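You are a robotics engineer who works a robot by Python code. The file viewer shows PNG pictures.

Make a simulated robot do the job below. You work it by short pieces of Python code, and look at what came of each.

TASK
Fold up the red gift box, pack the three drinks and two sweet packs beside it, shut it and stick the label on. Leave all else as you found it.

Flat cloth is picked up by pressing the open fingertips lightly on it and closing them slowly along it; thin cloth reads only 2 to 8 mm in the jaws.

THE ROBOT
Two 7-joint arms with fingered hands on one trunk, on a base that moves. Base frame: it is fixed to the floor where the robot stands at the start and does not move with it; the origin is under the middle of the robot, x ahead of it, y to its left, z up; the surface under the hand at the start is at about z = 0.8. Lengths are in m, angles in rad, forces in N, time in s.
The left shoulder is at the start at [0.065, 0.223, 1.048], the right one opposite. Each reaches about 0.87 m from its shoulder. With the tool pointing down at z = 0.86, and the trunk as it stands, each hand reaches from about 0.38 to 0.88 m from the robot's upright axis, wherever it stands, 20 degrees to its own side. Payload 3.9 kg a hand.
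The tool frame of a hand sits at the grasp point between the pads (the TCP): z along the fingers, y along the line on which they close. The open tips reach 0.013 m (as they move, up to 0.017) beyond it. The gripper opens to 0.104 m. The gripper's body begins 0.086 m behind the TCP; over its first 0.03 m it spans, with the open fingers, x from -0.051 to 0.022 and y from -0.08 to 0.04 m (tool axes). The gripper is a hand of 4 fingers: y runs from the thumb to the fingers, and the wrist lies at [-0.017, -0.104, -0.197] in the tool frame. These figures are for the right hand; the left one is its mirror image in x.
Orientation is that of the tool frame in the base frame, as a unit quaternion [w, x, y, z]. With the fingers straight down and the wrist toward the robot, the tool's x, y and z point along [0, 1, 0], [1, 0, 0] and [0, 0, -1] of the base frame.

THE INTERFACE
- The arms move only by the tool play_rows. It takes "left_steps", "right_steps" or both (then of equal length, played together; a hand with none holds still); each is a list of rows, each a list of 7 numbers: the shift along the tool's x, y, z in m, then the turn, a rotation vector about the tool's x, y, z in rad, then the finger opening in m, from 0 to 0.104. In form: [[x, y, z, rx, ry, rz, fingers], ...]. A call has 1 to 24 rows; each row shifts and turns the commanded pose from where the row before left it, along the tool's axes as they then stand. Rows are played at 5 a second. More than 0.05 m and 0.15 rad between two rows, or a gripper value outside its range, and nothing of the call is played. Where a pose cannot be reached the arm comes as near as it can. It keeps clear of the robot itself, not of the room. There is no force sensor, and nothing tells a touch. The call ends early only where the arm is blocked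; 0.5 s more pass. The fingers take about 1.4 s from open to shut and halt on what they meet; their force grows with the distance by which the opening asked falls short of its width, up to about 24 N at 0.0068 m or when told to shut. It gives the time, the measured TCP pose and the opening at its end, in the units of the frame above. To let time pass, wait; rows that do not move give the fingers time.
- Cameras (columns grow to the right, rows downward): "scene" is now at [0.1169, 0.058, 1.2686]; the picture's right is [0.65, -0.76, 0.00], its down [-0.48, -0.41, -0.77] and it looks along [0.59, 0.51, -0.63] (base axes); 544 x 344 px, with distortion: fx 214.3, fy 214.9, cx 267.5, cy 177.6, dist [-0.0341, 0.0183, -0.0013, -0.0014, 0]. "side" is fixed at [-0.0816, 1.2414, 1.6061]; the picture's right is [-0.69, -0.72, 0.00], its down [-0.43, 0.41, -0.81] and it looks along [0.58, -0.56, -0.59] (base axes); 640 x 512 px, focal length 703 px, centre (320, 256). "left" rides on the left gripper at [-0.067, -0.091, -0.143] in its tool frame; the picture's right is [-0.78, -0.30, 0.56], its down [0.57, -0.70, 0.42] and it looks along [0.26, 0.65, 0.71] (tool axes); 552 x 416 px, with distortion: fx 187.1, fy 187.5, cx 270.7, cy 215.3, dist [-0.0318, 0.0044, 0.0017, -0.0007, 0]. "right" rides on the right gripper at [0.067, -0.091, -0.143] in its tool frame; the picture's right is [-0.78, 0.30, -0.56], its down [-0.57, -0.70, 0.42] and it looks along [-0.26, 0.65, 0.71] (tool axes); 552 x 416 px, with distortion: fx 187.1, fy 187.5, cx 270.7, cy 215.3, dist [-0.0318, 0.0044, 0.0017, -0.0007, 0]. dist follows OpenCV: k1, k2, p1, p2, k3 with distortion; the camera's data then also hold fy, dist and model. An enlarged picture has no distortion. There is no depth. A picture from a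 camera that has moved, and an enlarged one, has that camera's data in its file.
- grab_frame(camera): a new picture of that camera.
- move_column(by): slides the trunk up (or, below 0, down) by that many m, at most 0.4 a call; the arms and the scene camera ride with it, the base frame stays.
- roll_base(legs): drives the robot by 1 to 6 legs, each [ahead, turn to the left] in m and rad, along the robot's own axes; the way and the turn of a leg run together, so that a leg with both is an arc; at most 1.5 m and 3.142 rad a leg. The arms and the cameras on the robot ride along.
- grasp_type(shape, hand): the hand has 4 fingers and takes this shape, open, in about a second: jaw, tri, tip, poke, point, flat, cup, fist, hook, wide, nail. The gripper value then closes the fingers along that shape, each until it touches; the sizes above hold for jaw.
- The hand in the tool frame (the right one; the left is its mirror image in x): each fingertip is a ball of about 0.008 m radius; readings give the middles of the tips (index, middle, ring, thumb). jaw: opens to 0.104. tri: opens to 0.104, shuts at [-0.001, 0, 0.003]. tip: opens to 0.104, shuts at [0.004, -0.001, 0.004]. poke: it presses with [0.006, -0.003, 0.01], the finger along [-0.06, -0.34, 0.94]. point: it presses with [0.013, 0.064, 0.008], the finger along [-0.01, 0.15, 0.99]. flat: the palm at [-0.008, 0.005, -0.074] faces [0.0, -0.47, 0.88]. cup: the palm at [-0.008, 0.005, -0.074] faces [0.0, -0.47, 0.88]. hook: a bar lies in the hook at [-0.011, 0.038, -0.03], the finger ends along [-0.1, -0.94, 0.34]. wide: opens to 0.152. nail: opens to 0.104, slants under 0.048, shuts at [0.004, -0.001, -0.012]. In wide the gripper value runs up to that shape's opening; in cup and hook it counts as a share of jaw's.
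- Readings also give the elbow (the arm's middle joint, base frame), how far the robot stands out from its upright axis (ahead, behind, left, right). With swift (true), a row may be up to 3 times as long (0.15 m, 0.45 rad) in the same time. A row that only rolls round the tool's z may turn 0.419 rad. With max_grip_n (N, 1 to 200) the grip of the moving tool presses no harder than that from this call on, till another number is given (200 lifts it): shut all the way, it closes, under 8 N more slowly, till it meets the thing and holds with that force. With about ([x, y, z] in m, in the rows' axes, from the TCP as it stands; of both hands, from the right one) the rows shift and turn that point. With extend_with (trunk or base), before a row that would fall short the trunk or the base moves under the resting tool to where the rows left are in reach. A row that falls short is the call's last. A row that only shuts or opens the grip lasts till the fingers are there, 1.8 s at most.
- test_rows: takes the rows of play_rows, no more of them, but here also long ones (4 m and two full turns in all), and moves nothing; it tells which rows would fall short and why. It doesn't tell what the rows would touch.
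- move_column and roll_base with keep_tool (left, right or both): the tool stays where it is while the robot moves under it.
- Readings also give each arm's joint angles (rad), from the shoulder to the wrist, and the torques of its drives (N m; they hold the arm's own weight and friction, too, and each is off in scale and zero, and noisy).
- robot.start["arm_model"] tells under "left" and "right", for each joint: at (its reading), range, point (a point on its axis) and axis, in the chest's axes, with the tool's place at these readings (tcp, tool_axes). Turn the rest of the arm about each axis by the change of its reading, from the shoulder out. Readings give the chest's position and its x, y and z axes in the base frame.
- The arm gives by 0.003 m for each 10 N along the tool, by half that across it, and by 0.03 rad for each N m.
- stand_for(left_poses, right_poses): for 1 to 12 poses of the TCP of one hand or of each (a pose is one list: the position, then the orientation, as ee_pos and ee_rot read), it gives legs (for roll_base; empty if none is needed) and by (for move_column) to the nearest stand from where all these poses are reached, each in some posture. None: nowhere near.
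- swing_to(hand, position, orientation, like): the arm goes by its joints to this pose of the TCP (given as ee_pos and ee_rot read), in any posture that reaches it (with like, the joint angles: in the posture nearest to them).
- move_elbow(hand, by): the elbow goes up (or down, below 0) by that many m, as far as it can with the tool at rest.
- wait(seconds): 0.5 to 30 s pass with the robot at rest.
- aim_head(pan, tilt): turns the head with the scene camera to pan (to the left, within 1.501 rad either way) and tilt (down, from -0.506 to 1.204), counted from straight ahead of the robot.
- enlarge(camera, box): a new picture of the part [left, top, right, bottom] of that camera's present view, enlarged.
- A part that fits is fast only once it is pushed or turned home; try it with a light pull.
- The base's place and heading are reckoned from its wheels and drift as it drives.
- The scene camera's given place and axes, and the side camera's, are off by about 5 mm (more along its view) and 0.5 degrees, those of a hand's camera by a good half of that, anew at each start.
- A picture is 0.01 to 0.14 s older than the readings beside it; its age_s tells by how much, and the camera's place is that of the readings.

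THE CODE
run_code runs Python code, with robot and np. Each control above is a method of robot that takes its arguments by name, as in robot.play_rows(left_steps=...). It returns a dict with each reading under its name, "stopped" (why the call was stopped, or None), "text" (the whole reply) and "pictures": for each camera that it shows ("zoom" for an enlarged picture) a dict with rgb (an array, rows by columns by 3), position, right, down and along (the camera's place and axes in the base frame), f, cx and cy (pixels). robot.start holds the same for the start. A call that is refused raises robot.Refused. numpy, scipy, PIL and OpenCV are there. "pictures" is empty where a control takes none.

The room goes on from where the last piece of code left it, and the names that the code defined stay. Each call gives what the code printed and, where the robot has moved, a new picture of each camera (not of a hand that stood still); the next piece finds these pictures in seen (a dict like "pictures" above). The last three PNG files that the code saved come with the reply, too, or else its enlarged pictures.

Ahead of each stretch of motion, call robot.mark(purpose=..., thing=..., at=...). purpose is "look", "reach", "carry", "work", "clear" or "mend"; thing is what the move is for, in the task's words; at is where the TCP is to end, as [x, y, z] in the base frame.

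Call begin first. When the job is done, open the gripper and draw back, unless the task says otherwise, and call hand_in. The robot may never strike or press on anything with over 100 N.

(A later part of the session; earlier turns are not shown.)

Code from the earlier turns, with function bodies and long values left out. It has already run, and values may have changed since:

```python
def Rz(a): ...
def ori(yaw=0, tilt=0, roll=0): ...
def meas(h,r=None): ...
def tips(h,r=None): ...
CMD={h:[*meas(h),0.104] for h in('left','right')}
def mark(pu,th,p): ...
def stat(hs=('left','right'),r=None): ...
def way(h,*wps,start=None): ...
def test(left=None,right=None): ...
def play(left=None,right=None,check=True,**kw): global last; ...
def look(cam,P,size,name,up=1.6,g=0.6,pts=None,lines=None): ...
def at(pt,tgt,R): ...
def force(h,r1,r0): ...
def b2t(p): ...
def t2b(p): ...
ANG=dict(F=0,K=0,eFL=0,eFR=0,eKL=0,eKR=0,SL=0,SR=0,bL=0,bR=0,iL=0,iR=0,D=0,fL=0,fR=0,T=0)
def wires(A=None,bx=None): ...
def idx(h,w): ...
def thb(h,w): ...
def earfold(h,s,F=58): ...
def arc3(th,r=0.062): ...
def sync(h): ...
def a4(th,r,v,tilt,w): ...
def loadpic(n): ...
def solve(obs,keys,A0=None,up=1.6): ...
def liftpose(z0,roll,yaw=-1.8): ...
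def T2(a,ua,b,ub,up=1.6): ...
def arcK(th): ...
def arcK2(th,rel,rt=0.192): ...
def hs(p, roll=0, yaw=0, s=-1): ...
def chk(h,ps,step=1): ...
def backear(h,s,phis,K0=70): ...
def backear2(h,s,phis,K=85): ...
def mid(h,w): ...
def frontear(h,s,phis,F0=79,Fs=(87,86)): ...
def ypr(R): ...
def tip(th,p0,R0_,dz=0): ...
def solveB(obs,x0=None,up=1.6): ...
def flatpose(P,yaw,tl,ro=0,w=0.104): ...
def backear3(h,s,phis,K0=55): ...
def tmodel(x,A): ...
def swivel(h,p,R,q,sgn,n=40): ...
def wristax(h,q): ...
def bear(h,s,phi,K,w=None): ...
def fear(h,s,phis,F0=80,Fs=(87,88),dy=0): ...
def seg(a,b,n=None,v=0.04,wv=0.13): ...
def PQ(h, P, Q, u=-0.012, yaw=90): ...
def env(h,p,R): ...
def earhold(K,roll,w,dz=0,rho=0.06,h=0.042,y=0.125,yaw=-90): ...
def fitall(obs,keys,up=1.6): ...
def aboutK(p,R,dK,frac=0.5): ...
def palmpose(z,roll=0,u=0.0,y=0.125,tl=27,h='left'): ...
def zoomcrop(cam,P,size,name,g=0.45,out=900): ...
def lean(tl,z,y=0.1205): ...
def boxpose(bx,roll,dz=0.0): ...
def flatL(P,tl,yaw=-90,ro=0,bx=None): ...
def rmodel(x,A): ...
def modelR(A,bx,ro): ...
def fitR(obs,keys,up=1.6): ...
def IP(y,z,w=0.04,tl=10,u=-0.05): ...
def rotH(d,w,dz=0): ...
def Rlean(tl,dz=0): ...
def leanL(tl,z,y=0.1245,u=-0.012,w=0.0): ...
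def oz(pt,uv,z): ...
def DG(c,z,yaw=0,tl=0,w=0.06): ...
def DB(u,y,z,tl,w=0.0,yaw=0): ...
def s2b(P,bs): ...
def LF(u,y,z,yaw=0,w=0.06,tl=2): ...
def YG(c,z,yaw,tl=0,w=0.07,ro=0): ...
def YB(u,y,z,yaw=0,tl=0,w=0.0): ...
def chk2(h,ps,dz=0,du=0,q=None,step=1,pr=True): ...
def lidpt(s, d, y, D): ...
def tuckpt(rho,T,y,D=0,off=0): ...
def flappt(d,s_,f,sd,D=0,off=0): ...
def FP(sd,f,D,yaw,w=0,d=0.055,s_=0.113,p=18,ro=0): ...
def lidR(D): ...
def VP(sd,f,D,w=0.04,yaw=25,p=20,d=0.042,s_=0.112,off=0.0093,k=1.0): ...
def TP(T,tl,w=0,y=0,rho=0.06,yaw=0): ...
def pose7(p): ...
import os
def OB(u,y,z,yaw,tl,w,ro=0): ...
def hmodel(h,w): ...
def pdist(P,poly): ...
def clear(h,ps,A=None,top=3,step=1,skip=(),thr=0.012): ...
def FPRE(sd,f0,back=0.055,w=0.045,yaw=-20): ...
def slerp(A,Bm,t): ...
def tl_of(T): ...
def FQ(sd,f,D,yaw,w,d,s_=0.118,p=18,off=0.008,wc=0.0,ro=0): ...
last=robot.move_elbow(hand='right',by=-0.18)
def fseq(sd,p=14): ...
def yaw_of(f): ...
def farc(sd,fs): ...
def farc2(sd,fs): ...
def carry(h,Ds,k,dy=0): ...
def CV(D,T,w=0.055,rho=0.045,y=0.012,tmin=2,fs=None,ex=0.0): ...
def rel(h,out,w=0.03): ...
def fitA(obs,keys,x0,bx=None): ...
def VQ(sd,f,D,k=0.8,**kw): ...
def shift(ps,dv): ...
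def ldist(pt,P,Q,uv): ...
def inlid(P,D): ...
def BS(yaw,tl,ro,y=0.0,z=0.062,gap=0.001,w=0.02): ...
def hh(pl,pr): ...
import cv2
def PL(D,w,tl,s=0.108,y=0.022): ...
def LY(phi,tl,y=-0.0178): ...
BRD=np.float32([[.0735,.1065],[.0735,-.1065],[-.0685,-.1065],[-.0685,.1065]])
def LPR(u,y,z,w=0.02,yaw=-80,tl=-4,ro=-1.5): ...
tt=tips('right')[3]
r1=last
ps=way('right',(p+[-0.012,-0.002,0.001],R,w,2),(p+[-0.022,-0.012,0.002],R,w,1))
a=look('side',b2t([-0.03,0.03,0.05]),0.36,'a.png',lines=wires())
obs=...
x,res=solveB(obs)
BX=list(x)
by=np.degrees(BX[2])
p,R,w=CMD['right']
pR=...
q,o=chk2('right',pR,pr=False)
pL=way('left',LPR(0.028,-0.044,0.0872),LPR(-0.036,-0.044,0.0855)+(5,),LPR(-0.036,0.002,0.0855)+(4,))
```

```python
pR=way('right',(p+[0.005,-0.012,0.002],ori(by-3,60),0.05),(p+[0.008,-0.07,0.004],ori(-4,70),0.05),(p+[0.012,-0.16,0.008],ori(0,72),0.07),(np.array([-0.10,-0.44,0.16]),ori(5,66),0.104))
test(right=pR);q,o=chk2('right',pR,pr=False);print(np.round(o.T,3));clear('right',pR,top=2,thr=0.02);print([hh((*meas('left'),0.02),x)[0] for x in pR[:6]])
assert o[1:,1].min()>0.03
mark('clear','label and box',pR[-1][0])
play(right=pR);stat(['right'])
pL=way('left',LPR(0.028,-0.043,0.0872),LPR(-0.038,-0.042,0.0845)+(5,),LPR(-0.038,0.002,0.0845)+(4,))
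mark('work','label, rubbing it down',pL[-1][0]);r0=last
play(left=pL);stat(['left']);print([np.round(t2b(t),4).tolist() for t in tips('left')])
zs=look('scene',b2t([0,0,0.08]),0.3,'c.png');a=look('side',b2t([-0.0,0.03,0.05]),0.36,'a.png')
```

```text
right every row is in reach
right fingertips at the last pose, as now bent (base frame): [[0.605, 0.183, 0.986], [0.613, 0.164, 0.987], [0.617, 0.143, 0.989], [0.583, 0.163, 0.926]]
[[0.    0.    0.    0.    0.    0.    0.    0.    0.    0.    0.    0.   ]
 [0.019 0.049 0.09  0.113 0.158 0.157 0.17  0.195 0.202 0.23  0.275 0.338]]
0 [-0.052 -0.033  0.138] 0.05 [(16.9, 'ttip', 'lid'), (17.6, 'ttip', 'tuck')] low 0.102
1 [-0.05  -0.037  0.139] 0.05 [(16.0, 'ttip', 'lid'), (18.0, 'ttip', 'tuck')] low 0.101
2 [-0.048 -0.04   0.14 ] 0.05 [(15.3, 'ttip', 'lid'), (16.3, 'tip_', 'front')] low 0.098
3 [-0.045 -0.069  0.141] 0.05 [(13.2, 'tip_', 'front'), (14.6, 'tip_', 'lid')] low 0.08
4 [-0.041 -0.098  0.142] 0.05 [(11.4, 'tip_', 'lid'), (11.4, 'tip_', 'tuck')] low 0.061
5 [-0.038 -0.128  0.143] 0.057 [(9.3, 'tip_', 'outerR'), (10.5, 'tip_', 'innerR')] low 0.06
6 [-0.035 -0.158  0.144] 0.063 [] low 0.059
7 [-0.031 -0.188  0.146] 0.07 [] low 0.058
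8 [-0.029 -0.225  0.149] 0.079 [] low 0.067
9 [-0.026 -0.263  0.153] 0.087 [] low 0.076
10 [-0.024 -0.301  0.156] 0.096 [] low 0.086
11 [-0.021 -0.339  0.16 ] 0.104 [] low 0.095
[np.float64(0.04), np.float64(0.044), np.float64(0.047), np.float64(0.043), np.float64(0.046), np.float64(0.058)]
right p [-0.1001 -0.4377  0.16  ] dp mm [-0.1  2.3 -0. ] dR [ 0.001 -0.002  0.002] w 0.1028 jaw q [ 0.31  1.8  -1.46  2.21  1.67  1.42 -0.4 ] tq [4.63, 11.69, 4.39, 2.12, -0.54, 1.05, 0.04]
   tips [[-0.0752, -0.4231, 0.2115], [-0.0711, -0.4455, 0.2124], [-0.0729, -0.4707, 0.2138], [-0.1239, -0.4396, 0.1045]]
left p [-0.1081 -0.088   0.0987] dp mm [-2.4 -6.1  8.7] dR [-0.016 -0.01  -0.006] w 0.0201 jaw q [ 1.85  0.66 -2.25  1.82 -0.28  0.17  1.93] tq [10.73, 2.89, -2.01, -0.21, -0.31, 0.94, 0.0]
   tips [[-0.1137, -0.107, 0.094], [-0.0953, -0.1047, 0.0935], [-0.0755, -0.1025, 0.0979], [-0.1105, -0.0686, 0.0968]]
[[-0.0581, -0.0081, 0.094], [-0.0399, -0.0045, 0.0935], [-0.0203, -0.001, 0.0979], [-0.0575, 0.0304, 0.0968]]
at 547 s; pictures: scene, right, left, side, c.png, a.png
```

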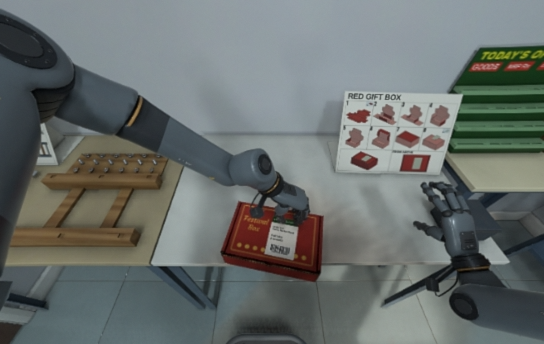

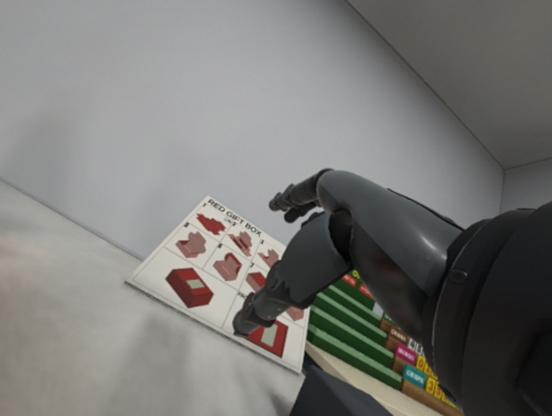

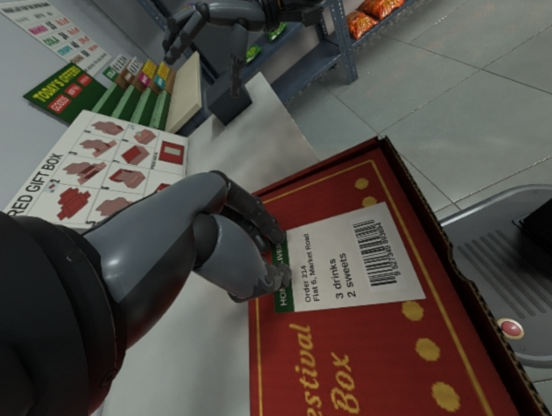

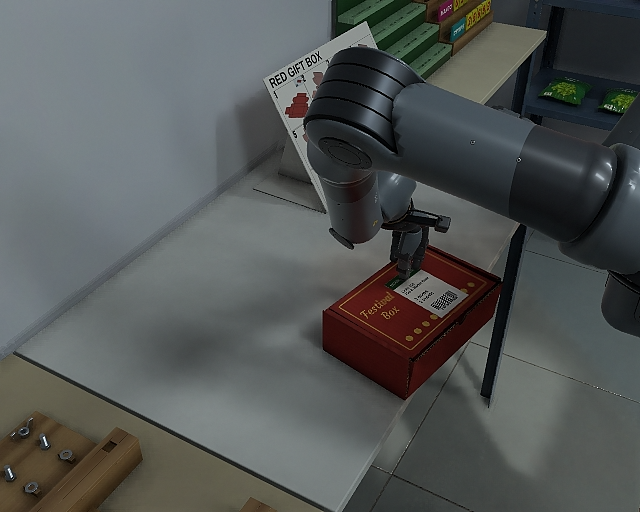

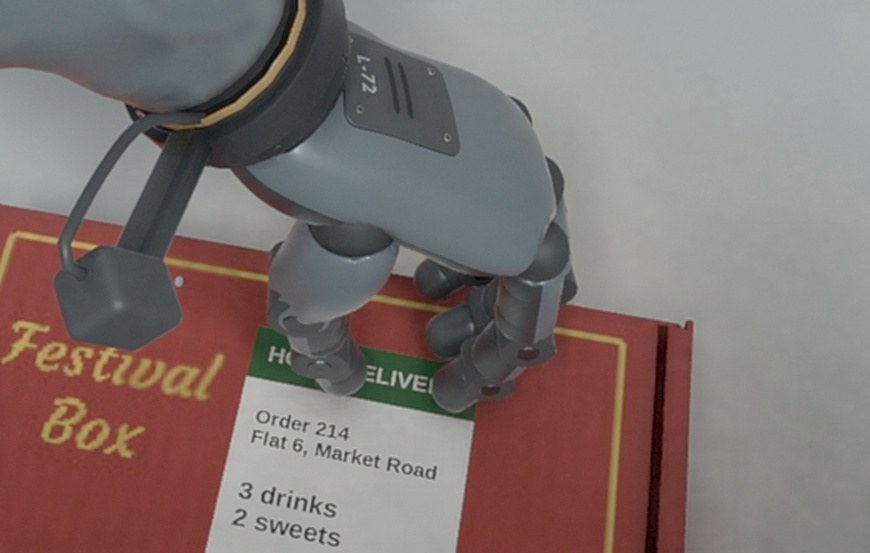

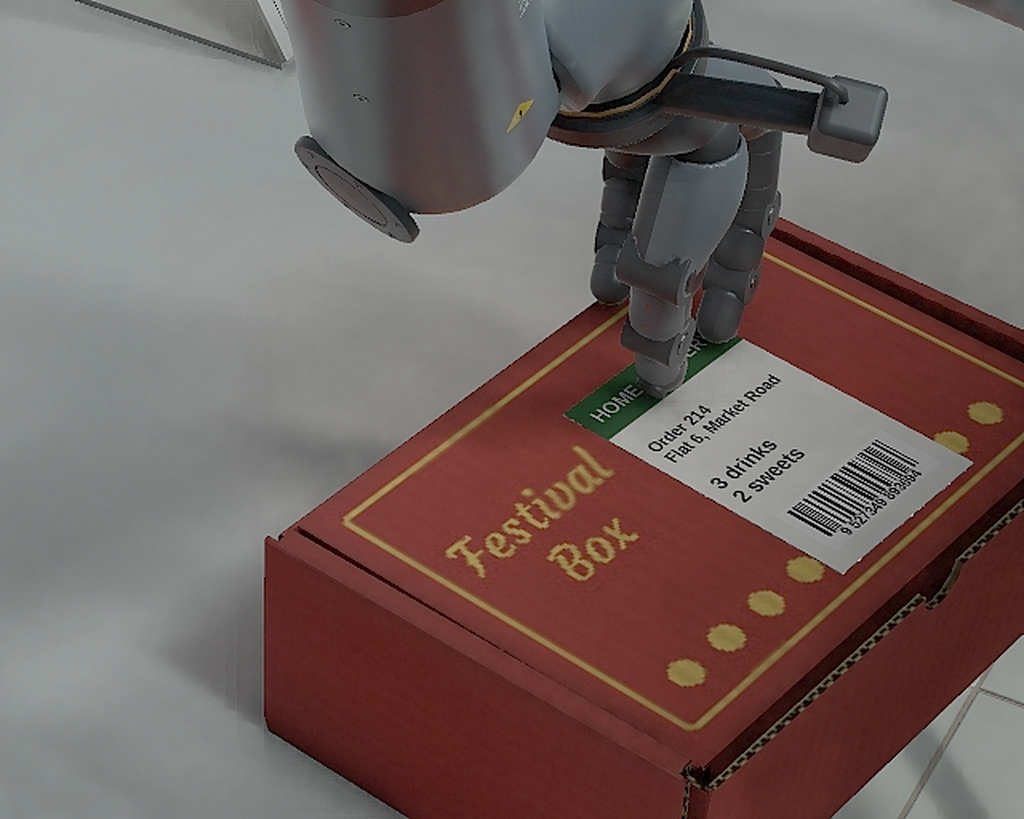

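```python
p,R,w=CMD['left']
ps=way('left',(p+[0.105,-0.008,0.0008],R,w,7));test(left=ps)
mark('mend','box, sliding it back from the table edge',ps[-1][0])
play(left=ps);stat(['left'])
a=look('side',[-0.05,-0.04,0.05],0.38,'a.png');zs=look('scene',[-0.05,-0.06,0.08],0.34,'c.png')
```

```text
left every row is in reach
left fingertips at the last pose, as now bent (base frame): [[0.585, 0.51, 0.887], [0.603, 0.517, 0.886], [0.621, 0.525, 0.89], [0.578, 0.547, 0.89]]
left p [-0.0027 -0.0906  0.0912] dp mm [-2.1 -0.7  0.4] dR [-0.003  0.003 -0.004] w 0.0207 jaw q [ 1.74  0.54 -2.21  1.38 -0.18  0.46  1.82] tq [19.89, 5.69, 6.15, -2.11, 0.66, -0.09, 0.06]
   tips [[-0.0084, -0.1096, 0.0863], [0.0096, -0.1069, 0.0858], [0.0299, -0.105, 0.0898], [-0.0052, -0.0712, 0.0896]]
at 549 s; pictures: scene, left, side, a.png, c.png
```

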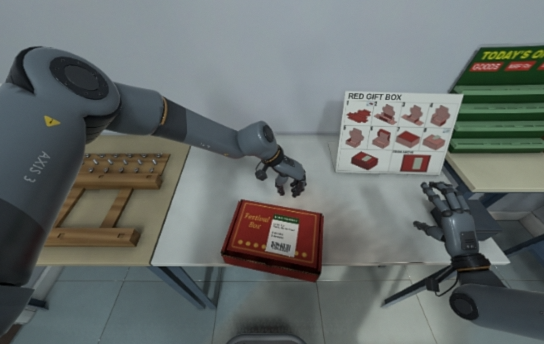

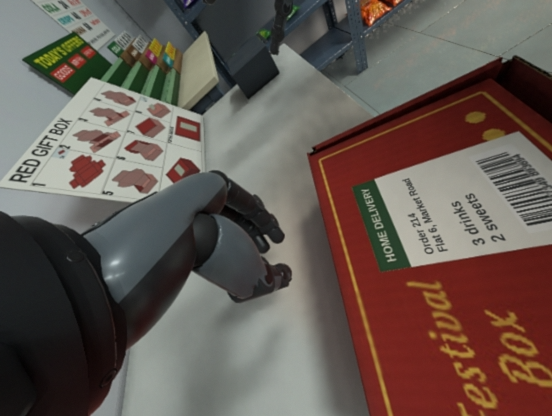

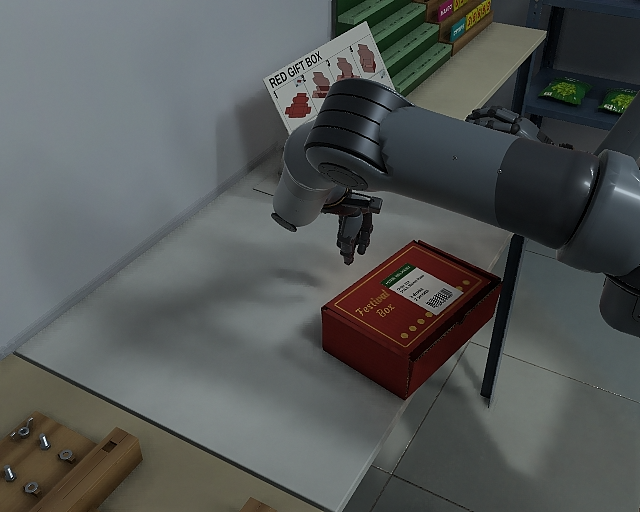

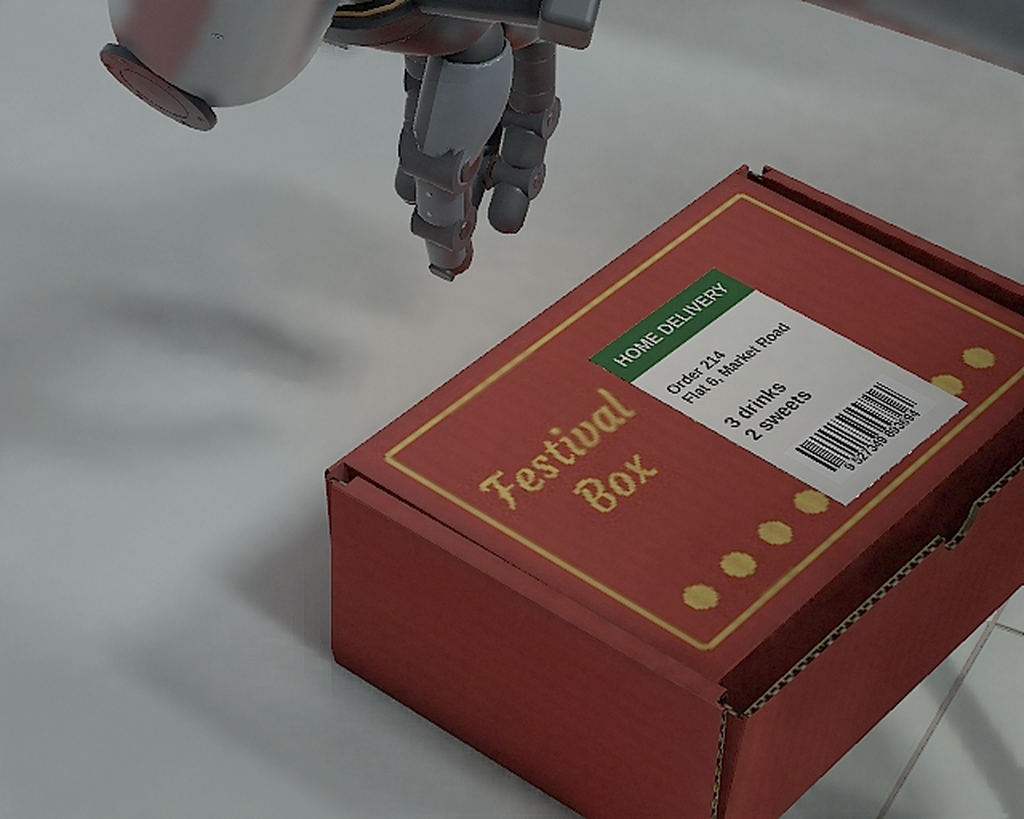

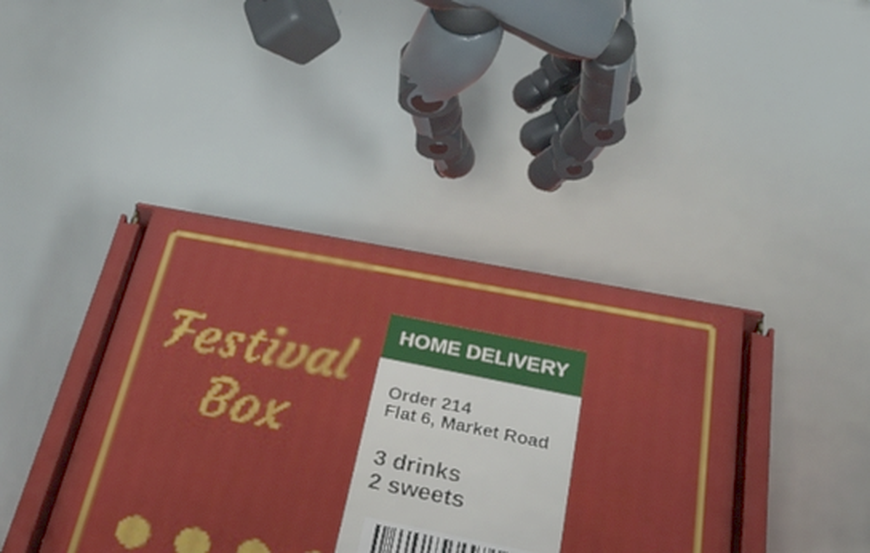

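```python
a=look('side',[-0.15,-0.06,0.045],0.42,'a.png');zs=look('scene',[-0.15,-0.06,0.07],0.36,'c.png')
```

```text
at 549 s; pictures: a.png, c.png
```

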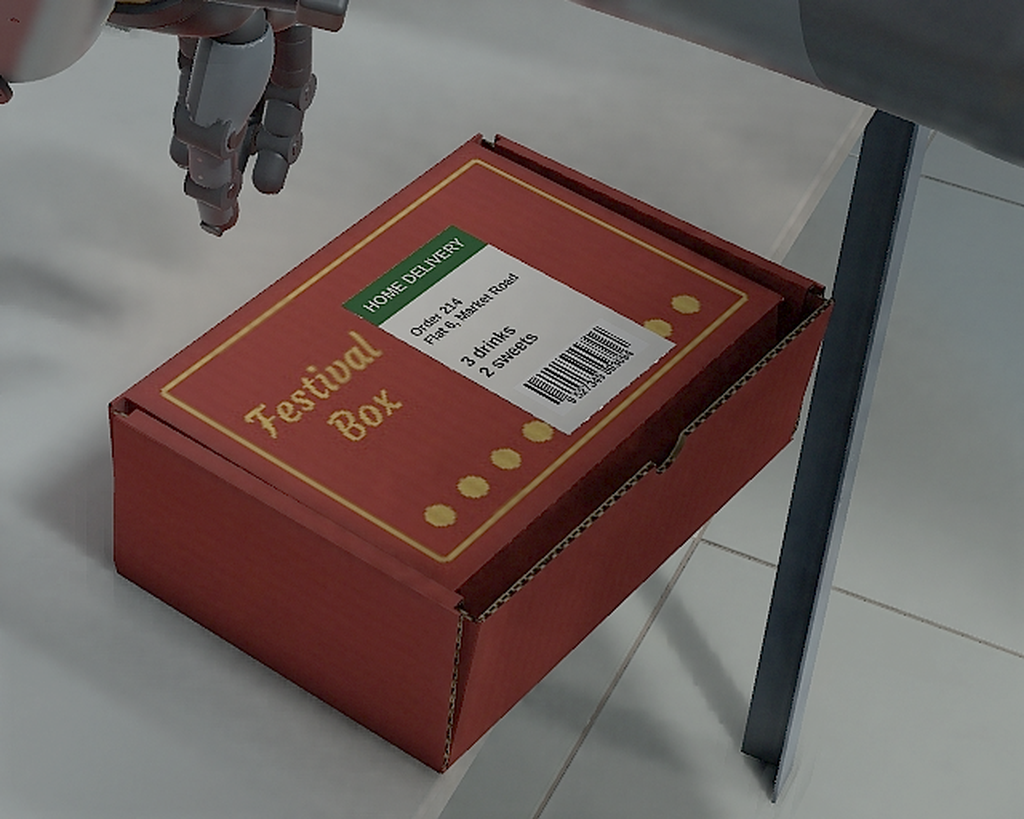

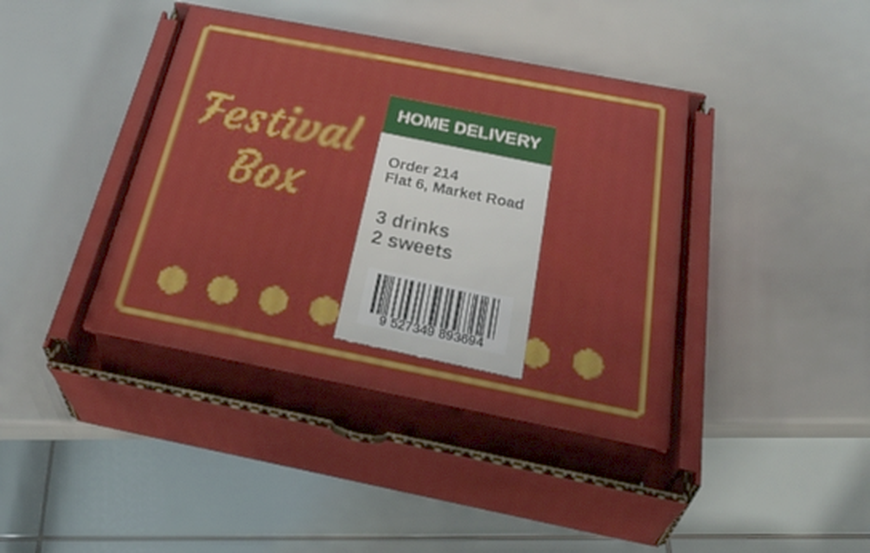

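```python
BX=[-0.145,-0.06,-0.18]
obs=[(a,(0.083,0.1288,0),0,(116,571)),(a,(-0.083,0.1288,0),0,(443,773)),(a,(-0.083,-0.1265,0),0,(793,437)),(a,(0.083,0.1288,0.086),0,(108,404)),(a,(0.083,-0.1288,0.086),0,(497,135)),(a,(-0.083,-0.1288,0.086),0,(823,286)),
 (a,'front',1,(477,620)),(a,'front',2,(832,303)),(a,'back',2,(478,137)),(a,'lid',2,(783,301))]
bx,an=fitall(obs,['F','K','D']);BX=list(bx);by=np.degrees(BX[2]);ANG.update(an)
Hs=cv2.getPerspectiveTransform(np.float32([[206,27],[664,106],[641,414],[118,307]]),BRD)
print('label',np.round(cv2.perspectiveTransform(np.float32([[[389,96],[557,127],[522,378],[333,337]]]),Hs)[0],4).tolist())
def PF(u,yaw,tl,ro,y=0.0,z=0.066,w=0.02):
    R=ori(by+yaw,tl,ro);return (at([-0.031,w/2+0.008,0.0],b2t([u,y,z]),R),R,w)
for yaw,tl,ro in((90,30,-12),(80,25,-12),(70,25,-15),(90,40,-12)):
    ps=PF(-0.0965,yaw,tl,ro);print(yaw,tl,ro);clear('right',[ps],top=5,thr=0.012)
    path=way('right',(np.array([-0.2,-0.33,0.13]),slerp(CMD['right'][1],ps[1],0.7),0.04),shift(ps,[-0.02,-0.06,0.0]),shift(ps,[-0.015,0,0]),ps,shift(ps,[0.1,0,0]))
    test(right=path);q,o=chk2('right',path,pr=False);print(np.round(o[:,1],2),np.round(q,2))
```

```text
[-0.1374 -0.0451 -0.2111] {'F': 84.1, 'K': 85.0, 'D': 97.1} [-4.4 -0.8 -3.7  2.1 -1.5  5.9  3.9  6.  -0.6 -4.2  1.5 -2.6  1.2 -1.2  2.2 -4.5  2.6 -2.8 -1.2 -0.3]
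label [[0.053700000047683716, 0.015300000086426735], [0.05299999937415123, -0.06080000102519989], [-0.06379999965429306, -0.05950000137090683], [-0.06279999762773514, 0.01730000041425228]]
90 30 -12
0 [-0.127 -0.012  0.051] 0.02 [(-1.5, 'rdip', 'front'), (-1.0, 'rtip', 'front'), (8.4, 'rmid', 'front')] low 0.031
right every row is in reach
right fingertips at the last pose, as now bent (base frame): [[0.4, 0.572, 0.875], [0.423, 0.572, 0.878], [0.446, 0.57, 0.886], [0.42, 0.469, 0.819]]
[0.29 0.28 0.27 0.26 0.24 0.23 0.21 0.14 0.08 0.02 0.   0.   0.   0.01 0.04 0.08 0.12 0.17 0.23 0.3 ] [ 0.18  1.16 -1.15  2.21  0.08 -0.    0.33]
80 25 -12
0 [-0.129 -0.008  0.053] 0.02 [(-1.8, 'rdip', 'front'), (-1.0, 'rtip', 'front'), (8.0, 'rmid', 'front')] low 0.033
right right hand would fall short: row 10, 11, 12, 13, 14, 15, 16 (row 10: joint 2, 4 at its end (1 is at the shoulder); short by 0.04 m and 0.052 rad; another posture of the arm reaches the last pose; with extend_with the robot looks for a place from which the rows are in reach)
right fingertips at the last pose, as now bent (base frame): [[0.408, 0.58, 0.872], [0.43, 0.577, 0.875], [0.452, 0.571, 0.883], [0.409, 0.47, 0.825]]
[0.27 0.24 0.21 0.18 0.15 0.12 0.08 0.01 0.   0.   0.   0.   0.   0.   0.   0.   0.   0.   0.05 0.11] [ 1.23  1.17 -1.92  2.4   2.59  0.57 -1.54]
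70 25 -15
0 [-0.129 -0.002  0.051] 0.02 [(-1.5, 'rdip', 'front'), (-1.0, 'rtip', 'front'), (8.3, 'rmid', 'front')] low 0.032
right right hand would fall short: row 7, 8, 9, 10, 11, 12, 13, 14, 15, 16 (row 7: joint 3, 4 at its end (1 is at the shoulder); short by 0.013 m and 0.017 rad; another posture of the arm reaches the last pose; with extend_with the robot looks for a place from which the rows are in reach)
right fingertips at the last pose, as now bent (base frame): [[0.417, 0.587, 0.87], [0.439, 0.579, 0.874], [0.459, 0.569, 0.883], [0.399, 0.478, 0.824]]
[0.25 0.2  0.15 0.1  0.05 0.   0.   0.   0.   0.   0.   0.   0.   0.   0.   0.   0.   0.   0.03 0.09] [ 0.99  1.13 -1.7   2.42  2.75  0.8  -1.78]
90 40 -12
0 [-0.127 -0.01   0.049] 0.02 [(-1.6, 'rdip', 'front'), (-1.0, 'rtip', 'front'), (7.9, 'rmid', 'front')] low 0.027
right every row is in reach
right fingertips at the last pose, as now bent (base frame): [[0.401, 0.57, 0.883], [0.424, 0.57, 0.886], [0.447, 0.566, 0.892], [0.42, 0.477, 0.809]]
[0.3  0.3  0.3  0.3  0.3  0.3  0.3  0.24 0.18 0.14 0.1  0.08 0.08 0.1  0.12 0.15 0.18 0.23 0.3  0.37] [ 0.11  1.12 -1.12  2.15  0.3   0.2   0.08]
at 549 s; pictures: scene, side
```

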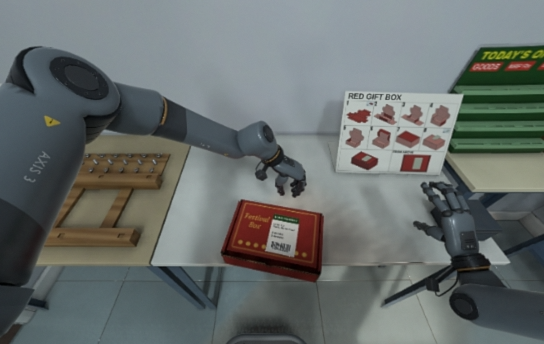

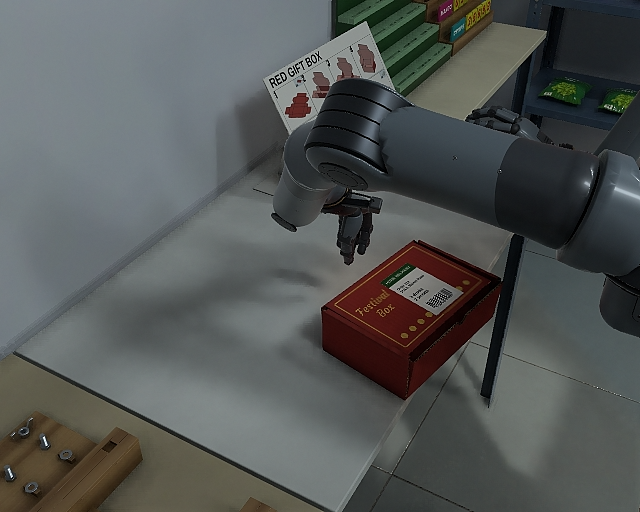

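```python
ps=PF(-0.0975,92,45,-10,y=-0.028,z=0.066)
Rl=ori(-92,-4,-5);wl=(at(idx('left',0.02),[0.052,-0.085,0.07],Rl),Rl,0.02)
end=(ps[0]+[0.08,0,0],Rz(np.radians(5))@ps[1],0.02);end=(at([-0.031,0.018,0],ps[0]+ps[1]@[-0.031,0.018,0]+[0.08,0,0],end[1]),end[1],0.02)
app=way('right',(np.array([-0.2,-0.34,0.125]),slerp(CMD['right'][1],ps[1],0.65),0.04),shift(ps,[-0.022,-0.11,0.008]),shift(ps,[-0.014,0,0]),ps+(1,))
psh=way('right',end+(6,),start=app[-1])
test(right=app+psh);q,o=chk2('right',app+psh,pr=False);print(np.round(o[:,1],2));clear('right',app,top=2,thr=0.015,step=1)
pL=way('left',wl+(4,));test(left=pL);_=chk2('left',pL,step=3)
```

```text
right every row is in reach
right fingertips at the last pose, as now bent (base frame): [[0.375, 0.549, 0.887], [0.398, 0.551, 0.889], [0.422, 0.55, 0.894], [0.404, 0.466, 0.805]]
[0.31 0.32 0.33 0.35 0.36 0.37 0.39 0.34 0.31 0.27 0.25 0.23 0.22 0.21 0.21 0.23 0.26 0.29 0.33 0.37 0.41 0.45 0.49]
0 [ 0.102 -0.367  0.155] 0.095 [] low 0.094
1 [ 0.085 -0.356  0.15 ] 0.086 [] low 0.094
2 [ 0.068 -0.345  0.145] 0.077 [] low 0.094
3 [ 0.051 -0.334  0.14 ] 0.067 [] low 0.093
4 [ 0.034 -0.323  0.135] 0.058 [] low 0.093
5 [ 0.018 -0.312  0.13 ] 0.049 [] low 0.092
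6 [ 0.001 -0.302  0.125] 0.04 [] low 0.092
7 [-0.024 -0.276  0.114] 0.037 [] low 0.082
8 [-0.05  -0.25   0.102] 0.033 [] low 0.072
9 [-0.075 -0.225  0.091] 0.03 [] low 0.063
10 [-0.1   -0.199  0.08 ] 0.027 [] low 0.053
11 [-0.125 -0.174  0.069] 0.023 [] low 0.043
12 [-0.15  -0.148  0.057] 0.02 [] low 0.033
13 [-0.147 -0.111  0.055] 0.02 [] low 0.031
14 [-0.144 -0.075  0.052] 0.02 [] low 0.028
15 [-0.142 -0.038  0.049] 0.02 [(12.6, 'rdip', 'front'), (13.9, 'rtip', 'front')] low 0.025
16 [-0.128 -0.038  0.049] 0.02 [(-1.4, 'rdip', 'front'), (0.0, 'rtip', 'front')] low 0.025
left every row is in reach
left fingertips at the last pose, as now bent (base frame): [[0.635, 0.549, 0.87], [0.653, 0.554, 0.869], [0.673, 0.559, 0.871], [0.633, 0.587, 0.873]]
[ 0.015 -0.084  0.087] [ 1.63  0.54 -2.09  1.24 -0.36  0.58  1.88] e 0.0 mg 0.48 2 elb [-0.16  0.24  0.46] wr [0.03 0.01 0.29]
[ 0.061 -0.068  0.074] [ 1.37  0.41 -1.74  0.77 -0.66  0.97  1.81] e 0.0 mg 0.73 3 elb [-0.16  0.22  0.38] wr [0.1  0.02 0.28]
at 549 s; pictures: scene, side
```

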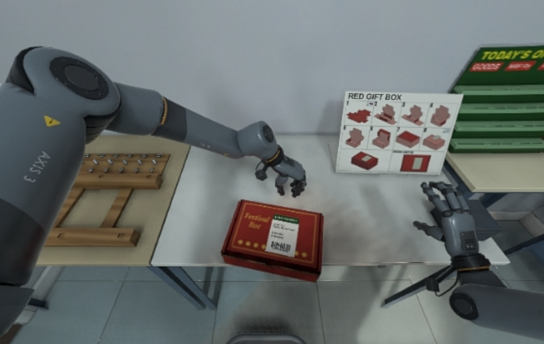

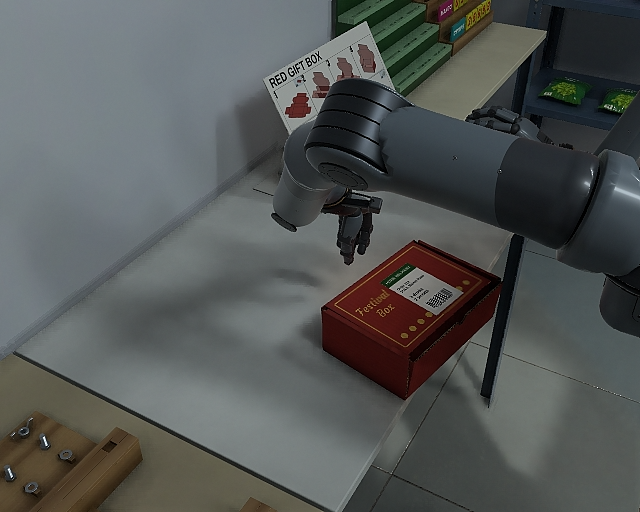

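```python
mark('mend','box, sliding it back from the table edge',end[0])
play(left=[tuple(CMD['left'])]*10+pL,right=app+psh);stat()
a=look('side',[-0.06,-0.045,0.045],0.42,'a.png');zs=look('scene',[-0.06,-0.045,0.07],0.36,'c.png')
```

```text
left p [ 0.0612 -0.0682  0.074 ] dp mm [ 0.3 -0.2 -0.2] dR [ 0.002  0.002 -0.006] w 0.0207 jaw q [ 1.56  0.37 -2.2   0.85 -0.1   0.86  1.61] tq [20.92, 4.8, 5.25, -3.84, 1.0, 0.28, 0.0]
   tips [[0.0527, -0.0862, 0.0695], [0.0708, -0.086, 0.0679], [0.0914, -0.087, 0.0707], [0.0613, -0.0487, 0.0725]]
right p [-0.1895 -0.0601  0.0472] dp mm [ 0.3 -1.9 -2.3] dR [ 0.003 -0.     0.005] w 0.0181 jaw q [ 0.55  1.25 -1.61  2.12  0.62  0.53 -0.12] tq [7.52, 6.43, 5.88, 5.32, -0.42, 1.1, -0.03]
   tips [[-0.1958, -0.0446, 0.0558], [-0.1763, -0.0471, 0.0587], [-0.1583, -0.0541, 0.0644], [-0.1898, -0.0712, 0.0316]]
at 554 s; pictures: scene, right, left, side, a.png, c.png
```

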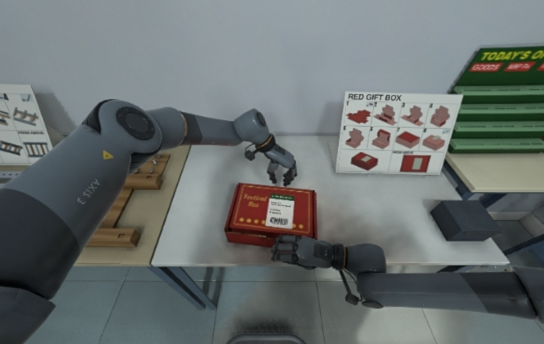

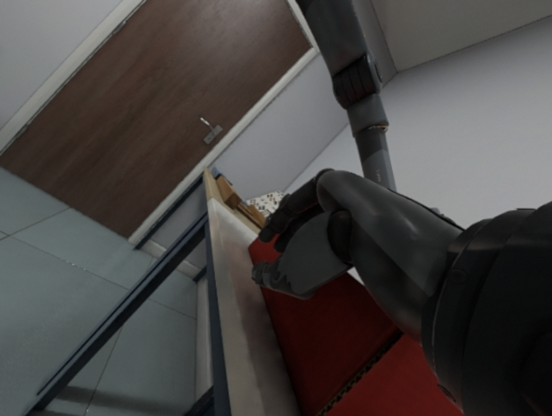

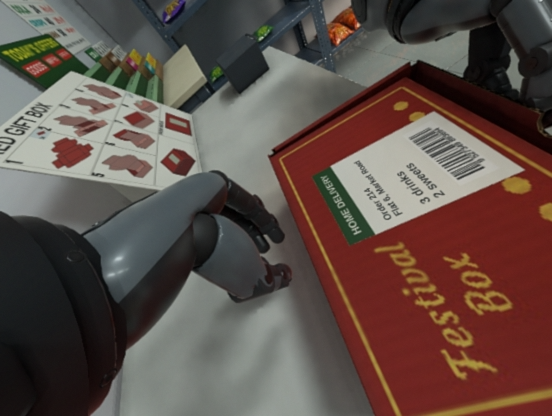

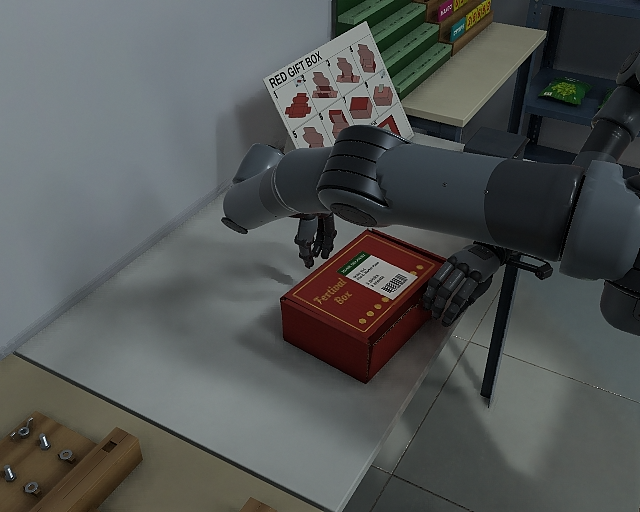

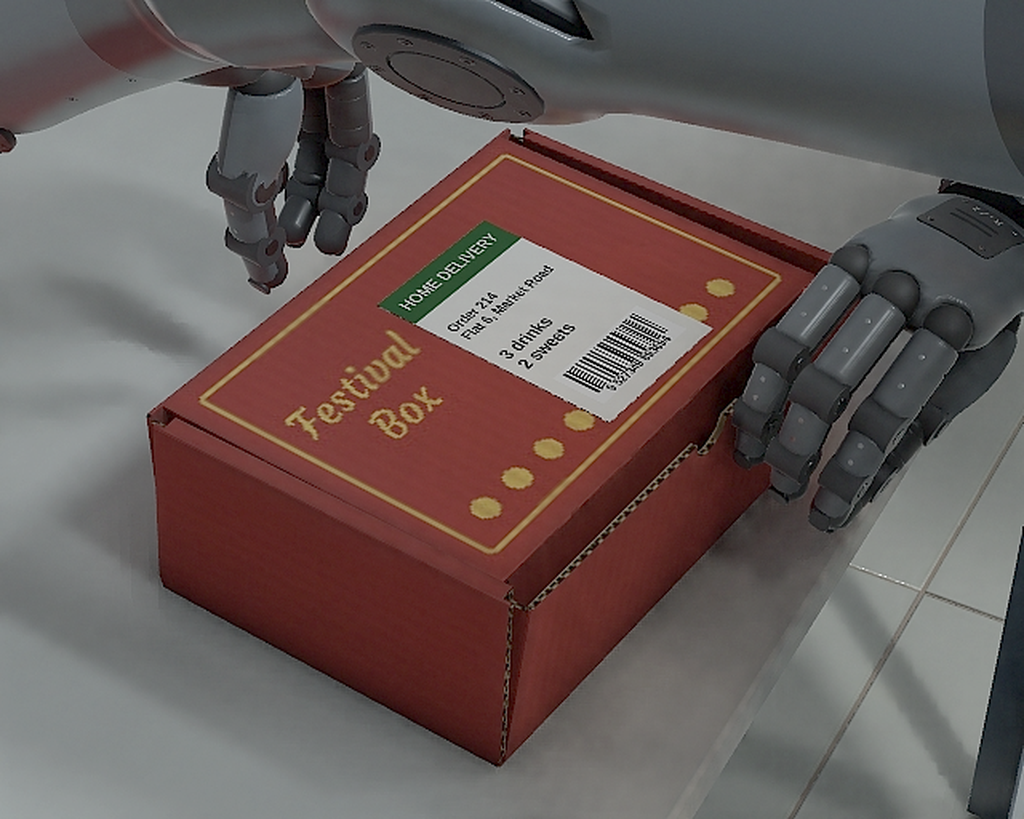

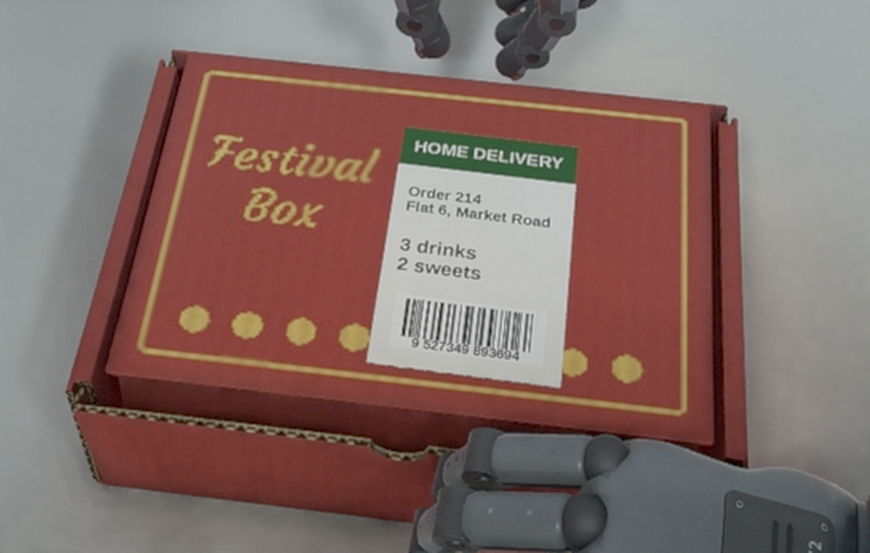

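```python
import inspect
a=look('side',[-0.06,-0.04,0.04],0.42,'a.png')
s=look('scene',[-0.06,-0.04,0.06],0.42,'s.png')
stat()
```

```text
left p [ 0.0612 -0.0682  0.074 ] dp mm [ 0.3 -0.2 -0.2] dR [ 0.002  0.002 -0.006] w 0.0207 jaw q [ 1.56  0.37 -2.2   0.85 -0.1   0.86  1.61] tq [20.92, 4.8, 5.25, -3.84, 1.0, 0.28, 0.0]
   tips [[0.0527, -0.0862, 0.0695], [0.0708, -0.086, 0.0679], [0.0914, -0.087, 0.0707], [0.0613, -0.0487, 0.0725]]
right p [-0.1895 -0.0601  0.0472] dp mm [ 0.3 -1.9 -2.3] dR [ 0.003 -0.     0.005] w 0.0181 jaw q [ 0.55  1.25 -1.61  2.12  0.62  0.53 -0.12] tq [7.52, 6.43, 5.88, 5.32, -0.42, 1.1, -0.03]
   tips [[-0.1958, -0.0446, 0.0558], [-0.1763, -0.0471, 0.0587], [-0.1583, -0.0541, 0.0644], [-0.1898, -0.0712, 0.0316]]
at 554 s; pictures: a.png, s.png
```

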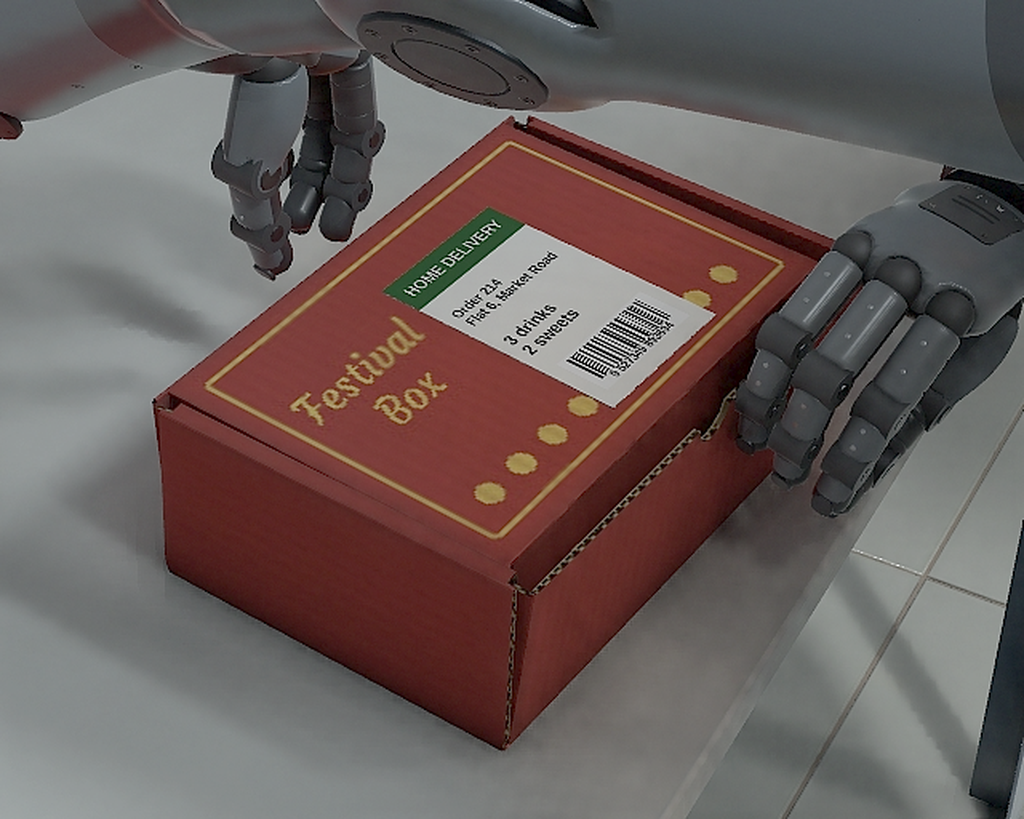

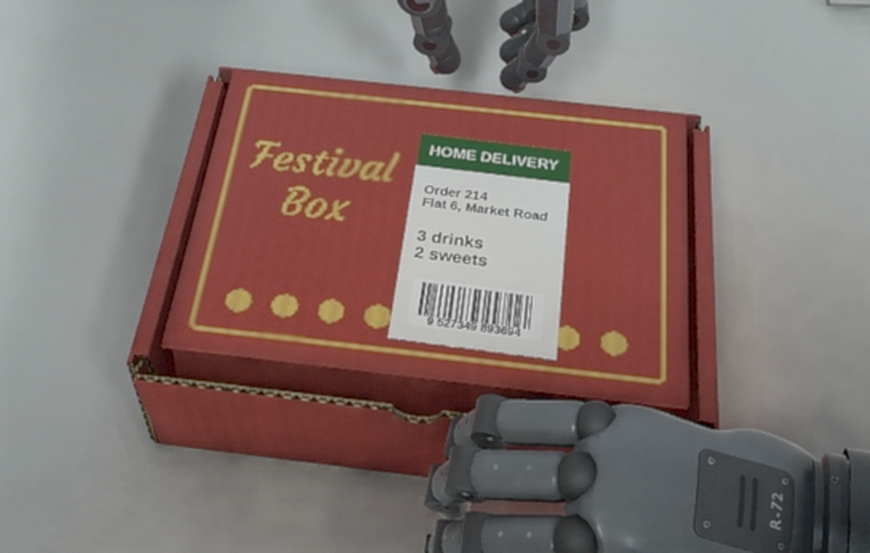

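```python
obs=[(a,[0.083,0.1288,0.0],0,(168,570)),(a,[-0.083,0.1288,0.0],0,(504,749)),(a,[0.083,0.1288,0.085],0,(154,402)),(a,[0.083,-0.1288,0.085],0,(529,118)),
     (a,'front',1,(533,592)),(a,'back',2,(513,118)),(a,'back',1,(166,394))]
bx,A=fitall(obs,['F','K'])
BX[:]=bx; ANG.update(A); ANG['D']=180-ANG['K']+2
print(BX,np.degrees(BX[2]))
by=np.degrees(BX[2])
a=look('side',[-0.06,-0.04,0.04],0.42,'a.png',lines=wires())
for h in('left','right'):
    print(h,[np.round(t2b(p),4).tolist() for p in tips(h)])
```

```text
[-0.0604 -0.0425 -0.1308] {'F': 84.0, 'K': 86.8} [-2.6 -3.  -0.9  0.6  4.6  3.8 -0.2 -5.7  1.6 -2.7  5.1 -1.7 -7.2  6.5]
[np.float64(-0.06042597298657277), np.float64(-0.04245226246363107), np.float64(-0.13079052916732048)] -7.493745321570157
left [[0.1179, -0.0286, 0.0695], [0.1357, -0.0261, 0.0679], [0.1563, -0.0244, 0.0707], [0.1215, 0.0097, 0.0725]]
right [[-0.134, -0.0198, 0.0558], [-0.1143, -0.0197, 0.0587], [-0.0955, -0.0244, 0.0644], [-0.1245, -0.0453, 0.0316]]
at 554 s; pictures: a.png
```

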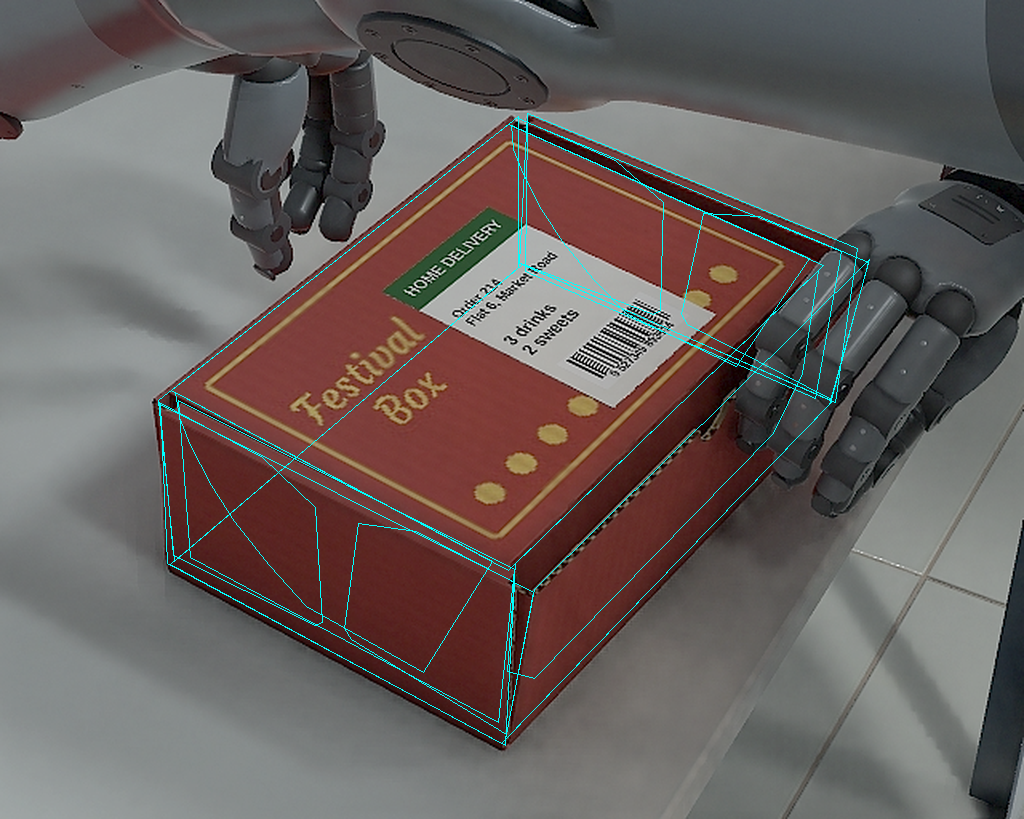

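```python
r0=last
p0=tuple(CMD['left'])
g=shift(p0,[-0.032,0,0])
mark('work','red gift box',g[0])
ps=way('left',(*shift(p0,[-0.018,0,0]),2),(*g,4))
print(chk2('left',ps,pr=False)[1].max(0),chk2('left',ps,pr=False)[1].min(0))
play(left=ps)
stat()
print(force('left',last,r0),force('right',last,r0))
a=look('side',[-0.06,-0.04,0.04],0.42,'a.png')
s=look('scene',[-0.06,-0.04,0.06],0.42,'s.png')
```

```text
[0.     0.9267] [0.    0.565]
left p [ 0.0311 -0.0654  0.0733] dp mm [ 1.9 -1.5 -0.9] dR [ 0.     0.001 -0.002] w 0.0215 jaw q [ 1.61  0.47 -2.18  1.08 -0.15  0.74  1.65] tq [20.01, 4.29, 5.66, -1.56, 0.78, 1.2, 0.12]
   tips [[0.0227, -0.0834, 0.0688], [0.0408, -0.0832, 0.0672], [0.0614, -0.0841, 0.07], [0.0312, -0.0458, 0.0718]]
right p [-0.1915 -0.059   0.0484] dp mm [-1.7 -0.8 -1.1] dR [ 0.005 -0.003  0.004] w 0.0183 jaw q [ 0.55  1.25 -1.61  2.12  0.62  0.52 -0.13] tq [7.93, 7.38, 5.27, 4.68, -0.24, 0.98, -0.04]
   tips [[-0.1978, -0.0436, 0.057], [-0.1784, -0.0461, 0.0599], [-0.1603, -0.0532, 0.0657], [-0.1917, -0.0701, 0.0328]]
[ 4.5 -0.9 -1. ] [-0.1  1.9  0. ]
at 556 s; pictures: scene, left, side, a.png, s.png
```

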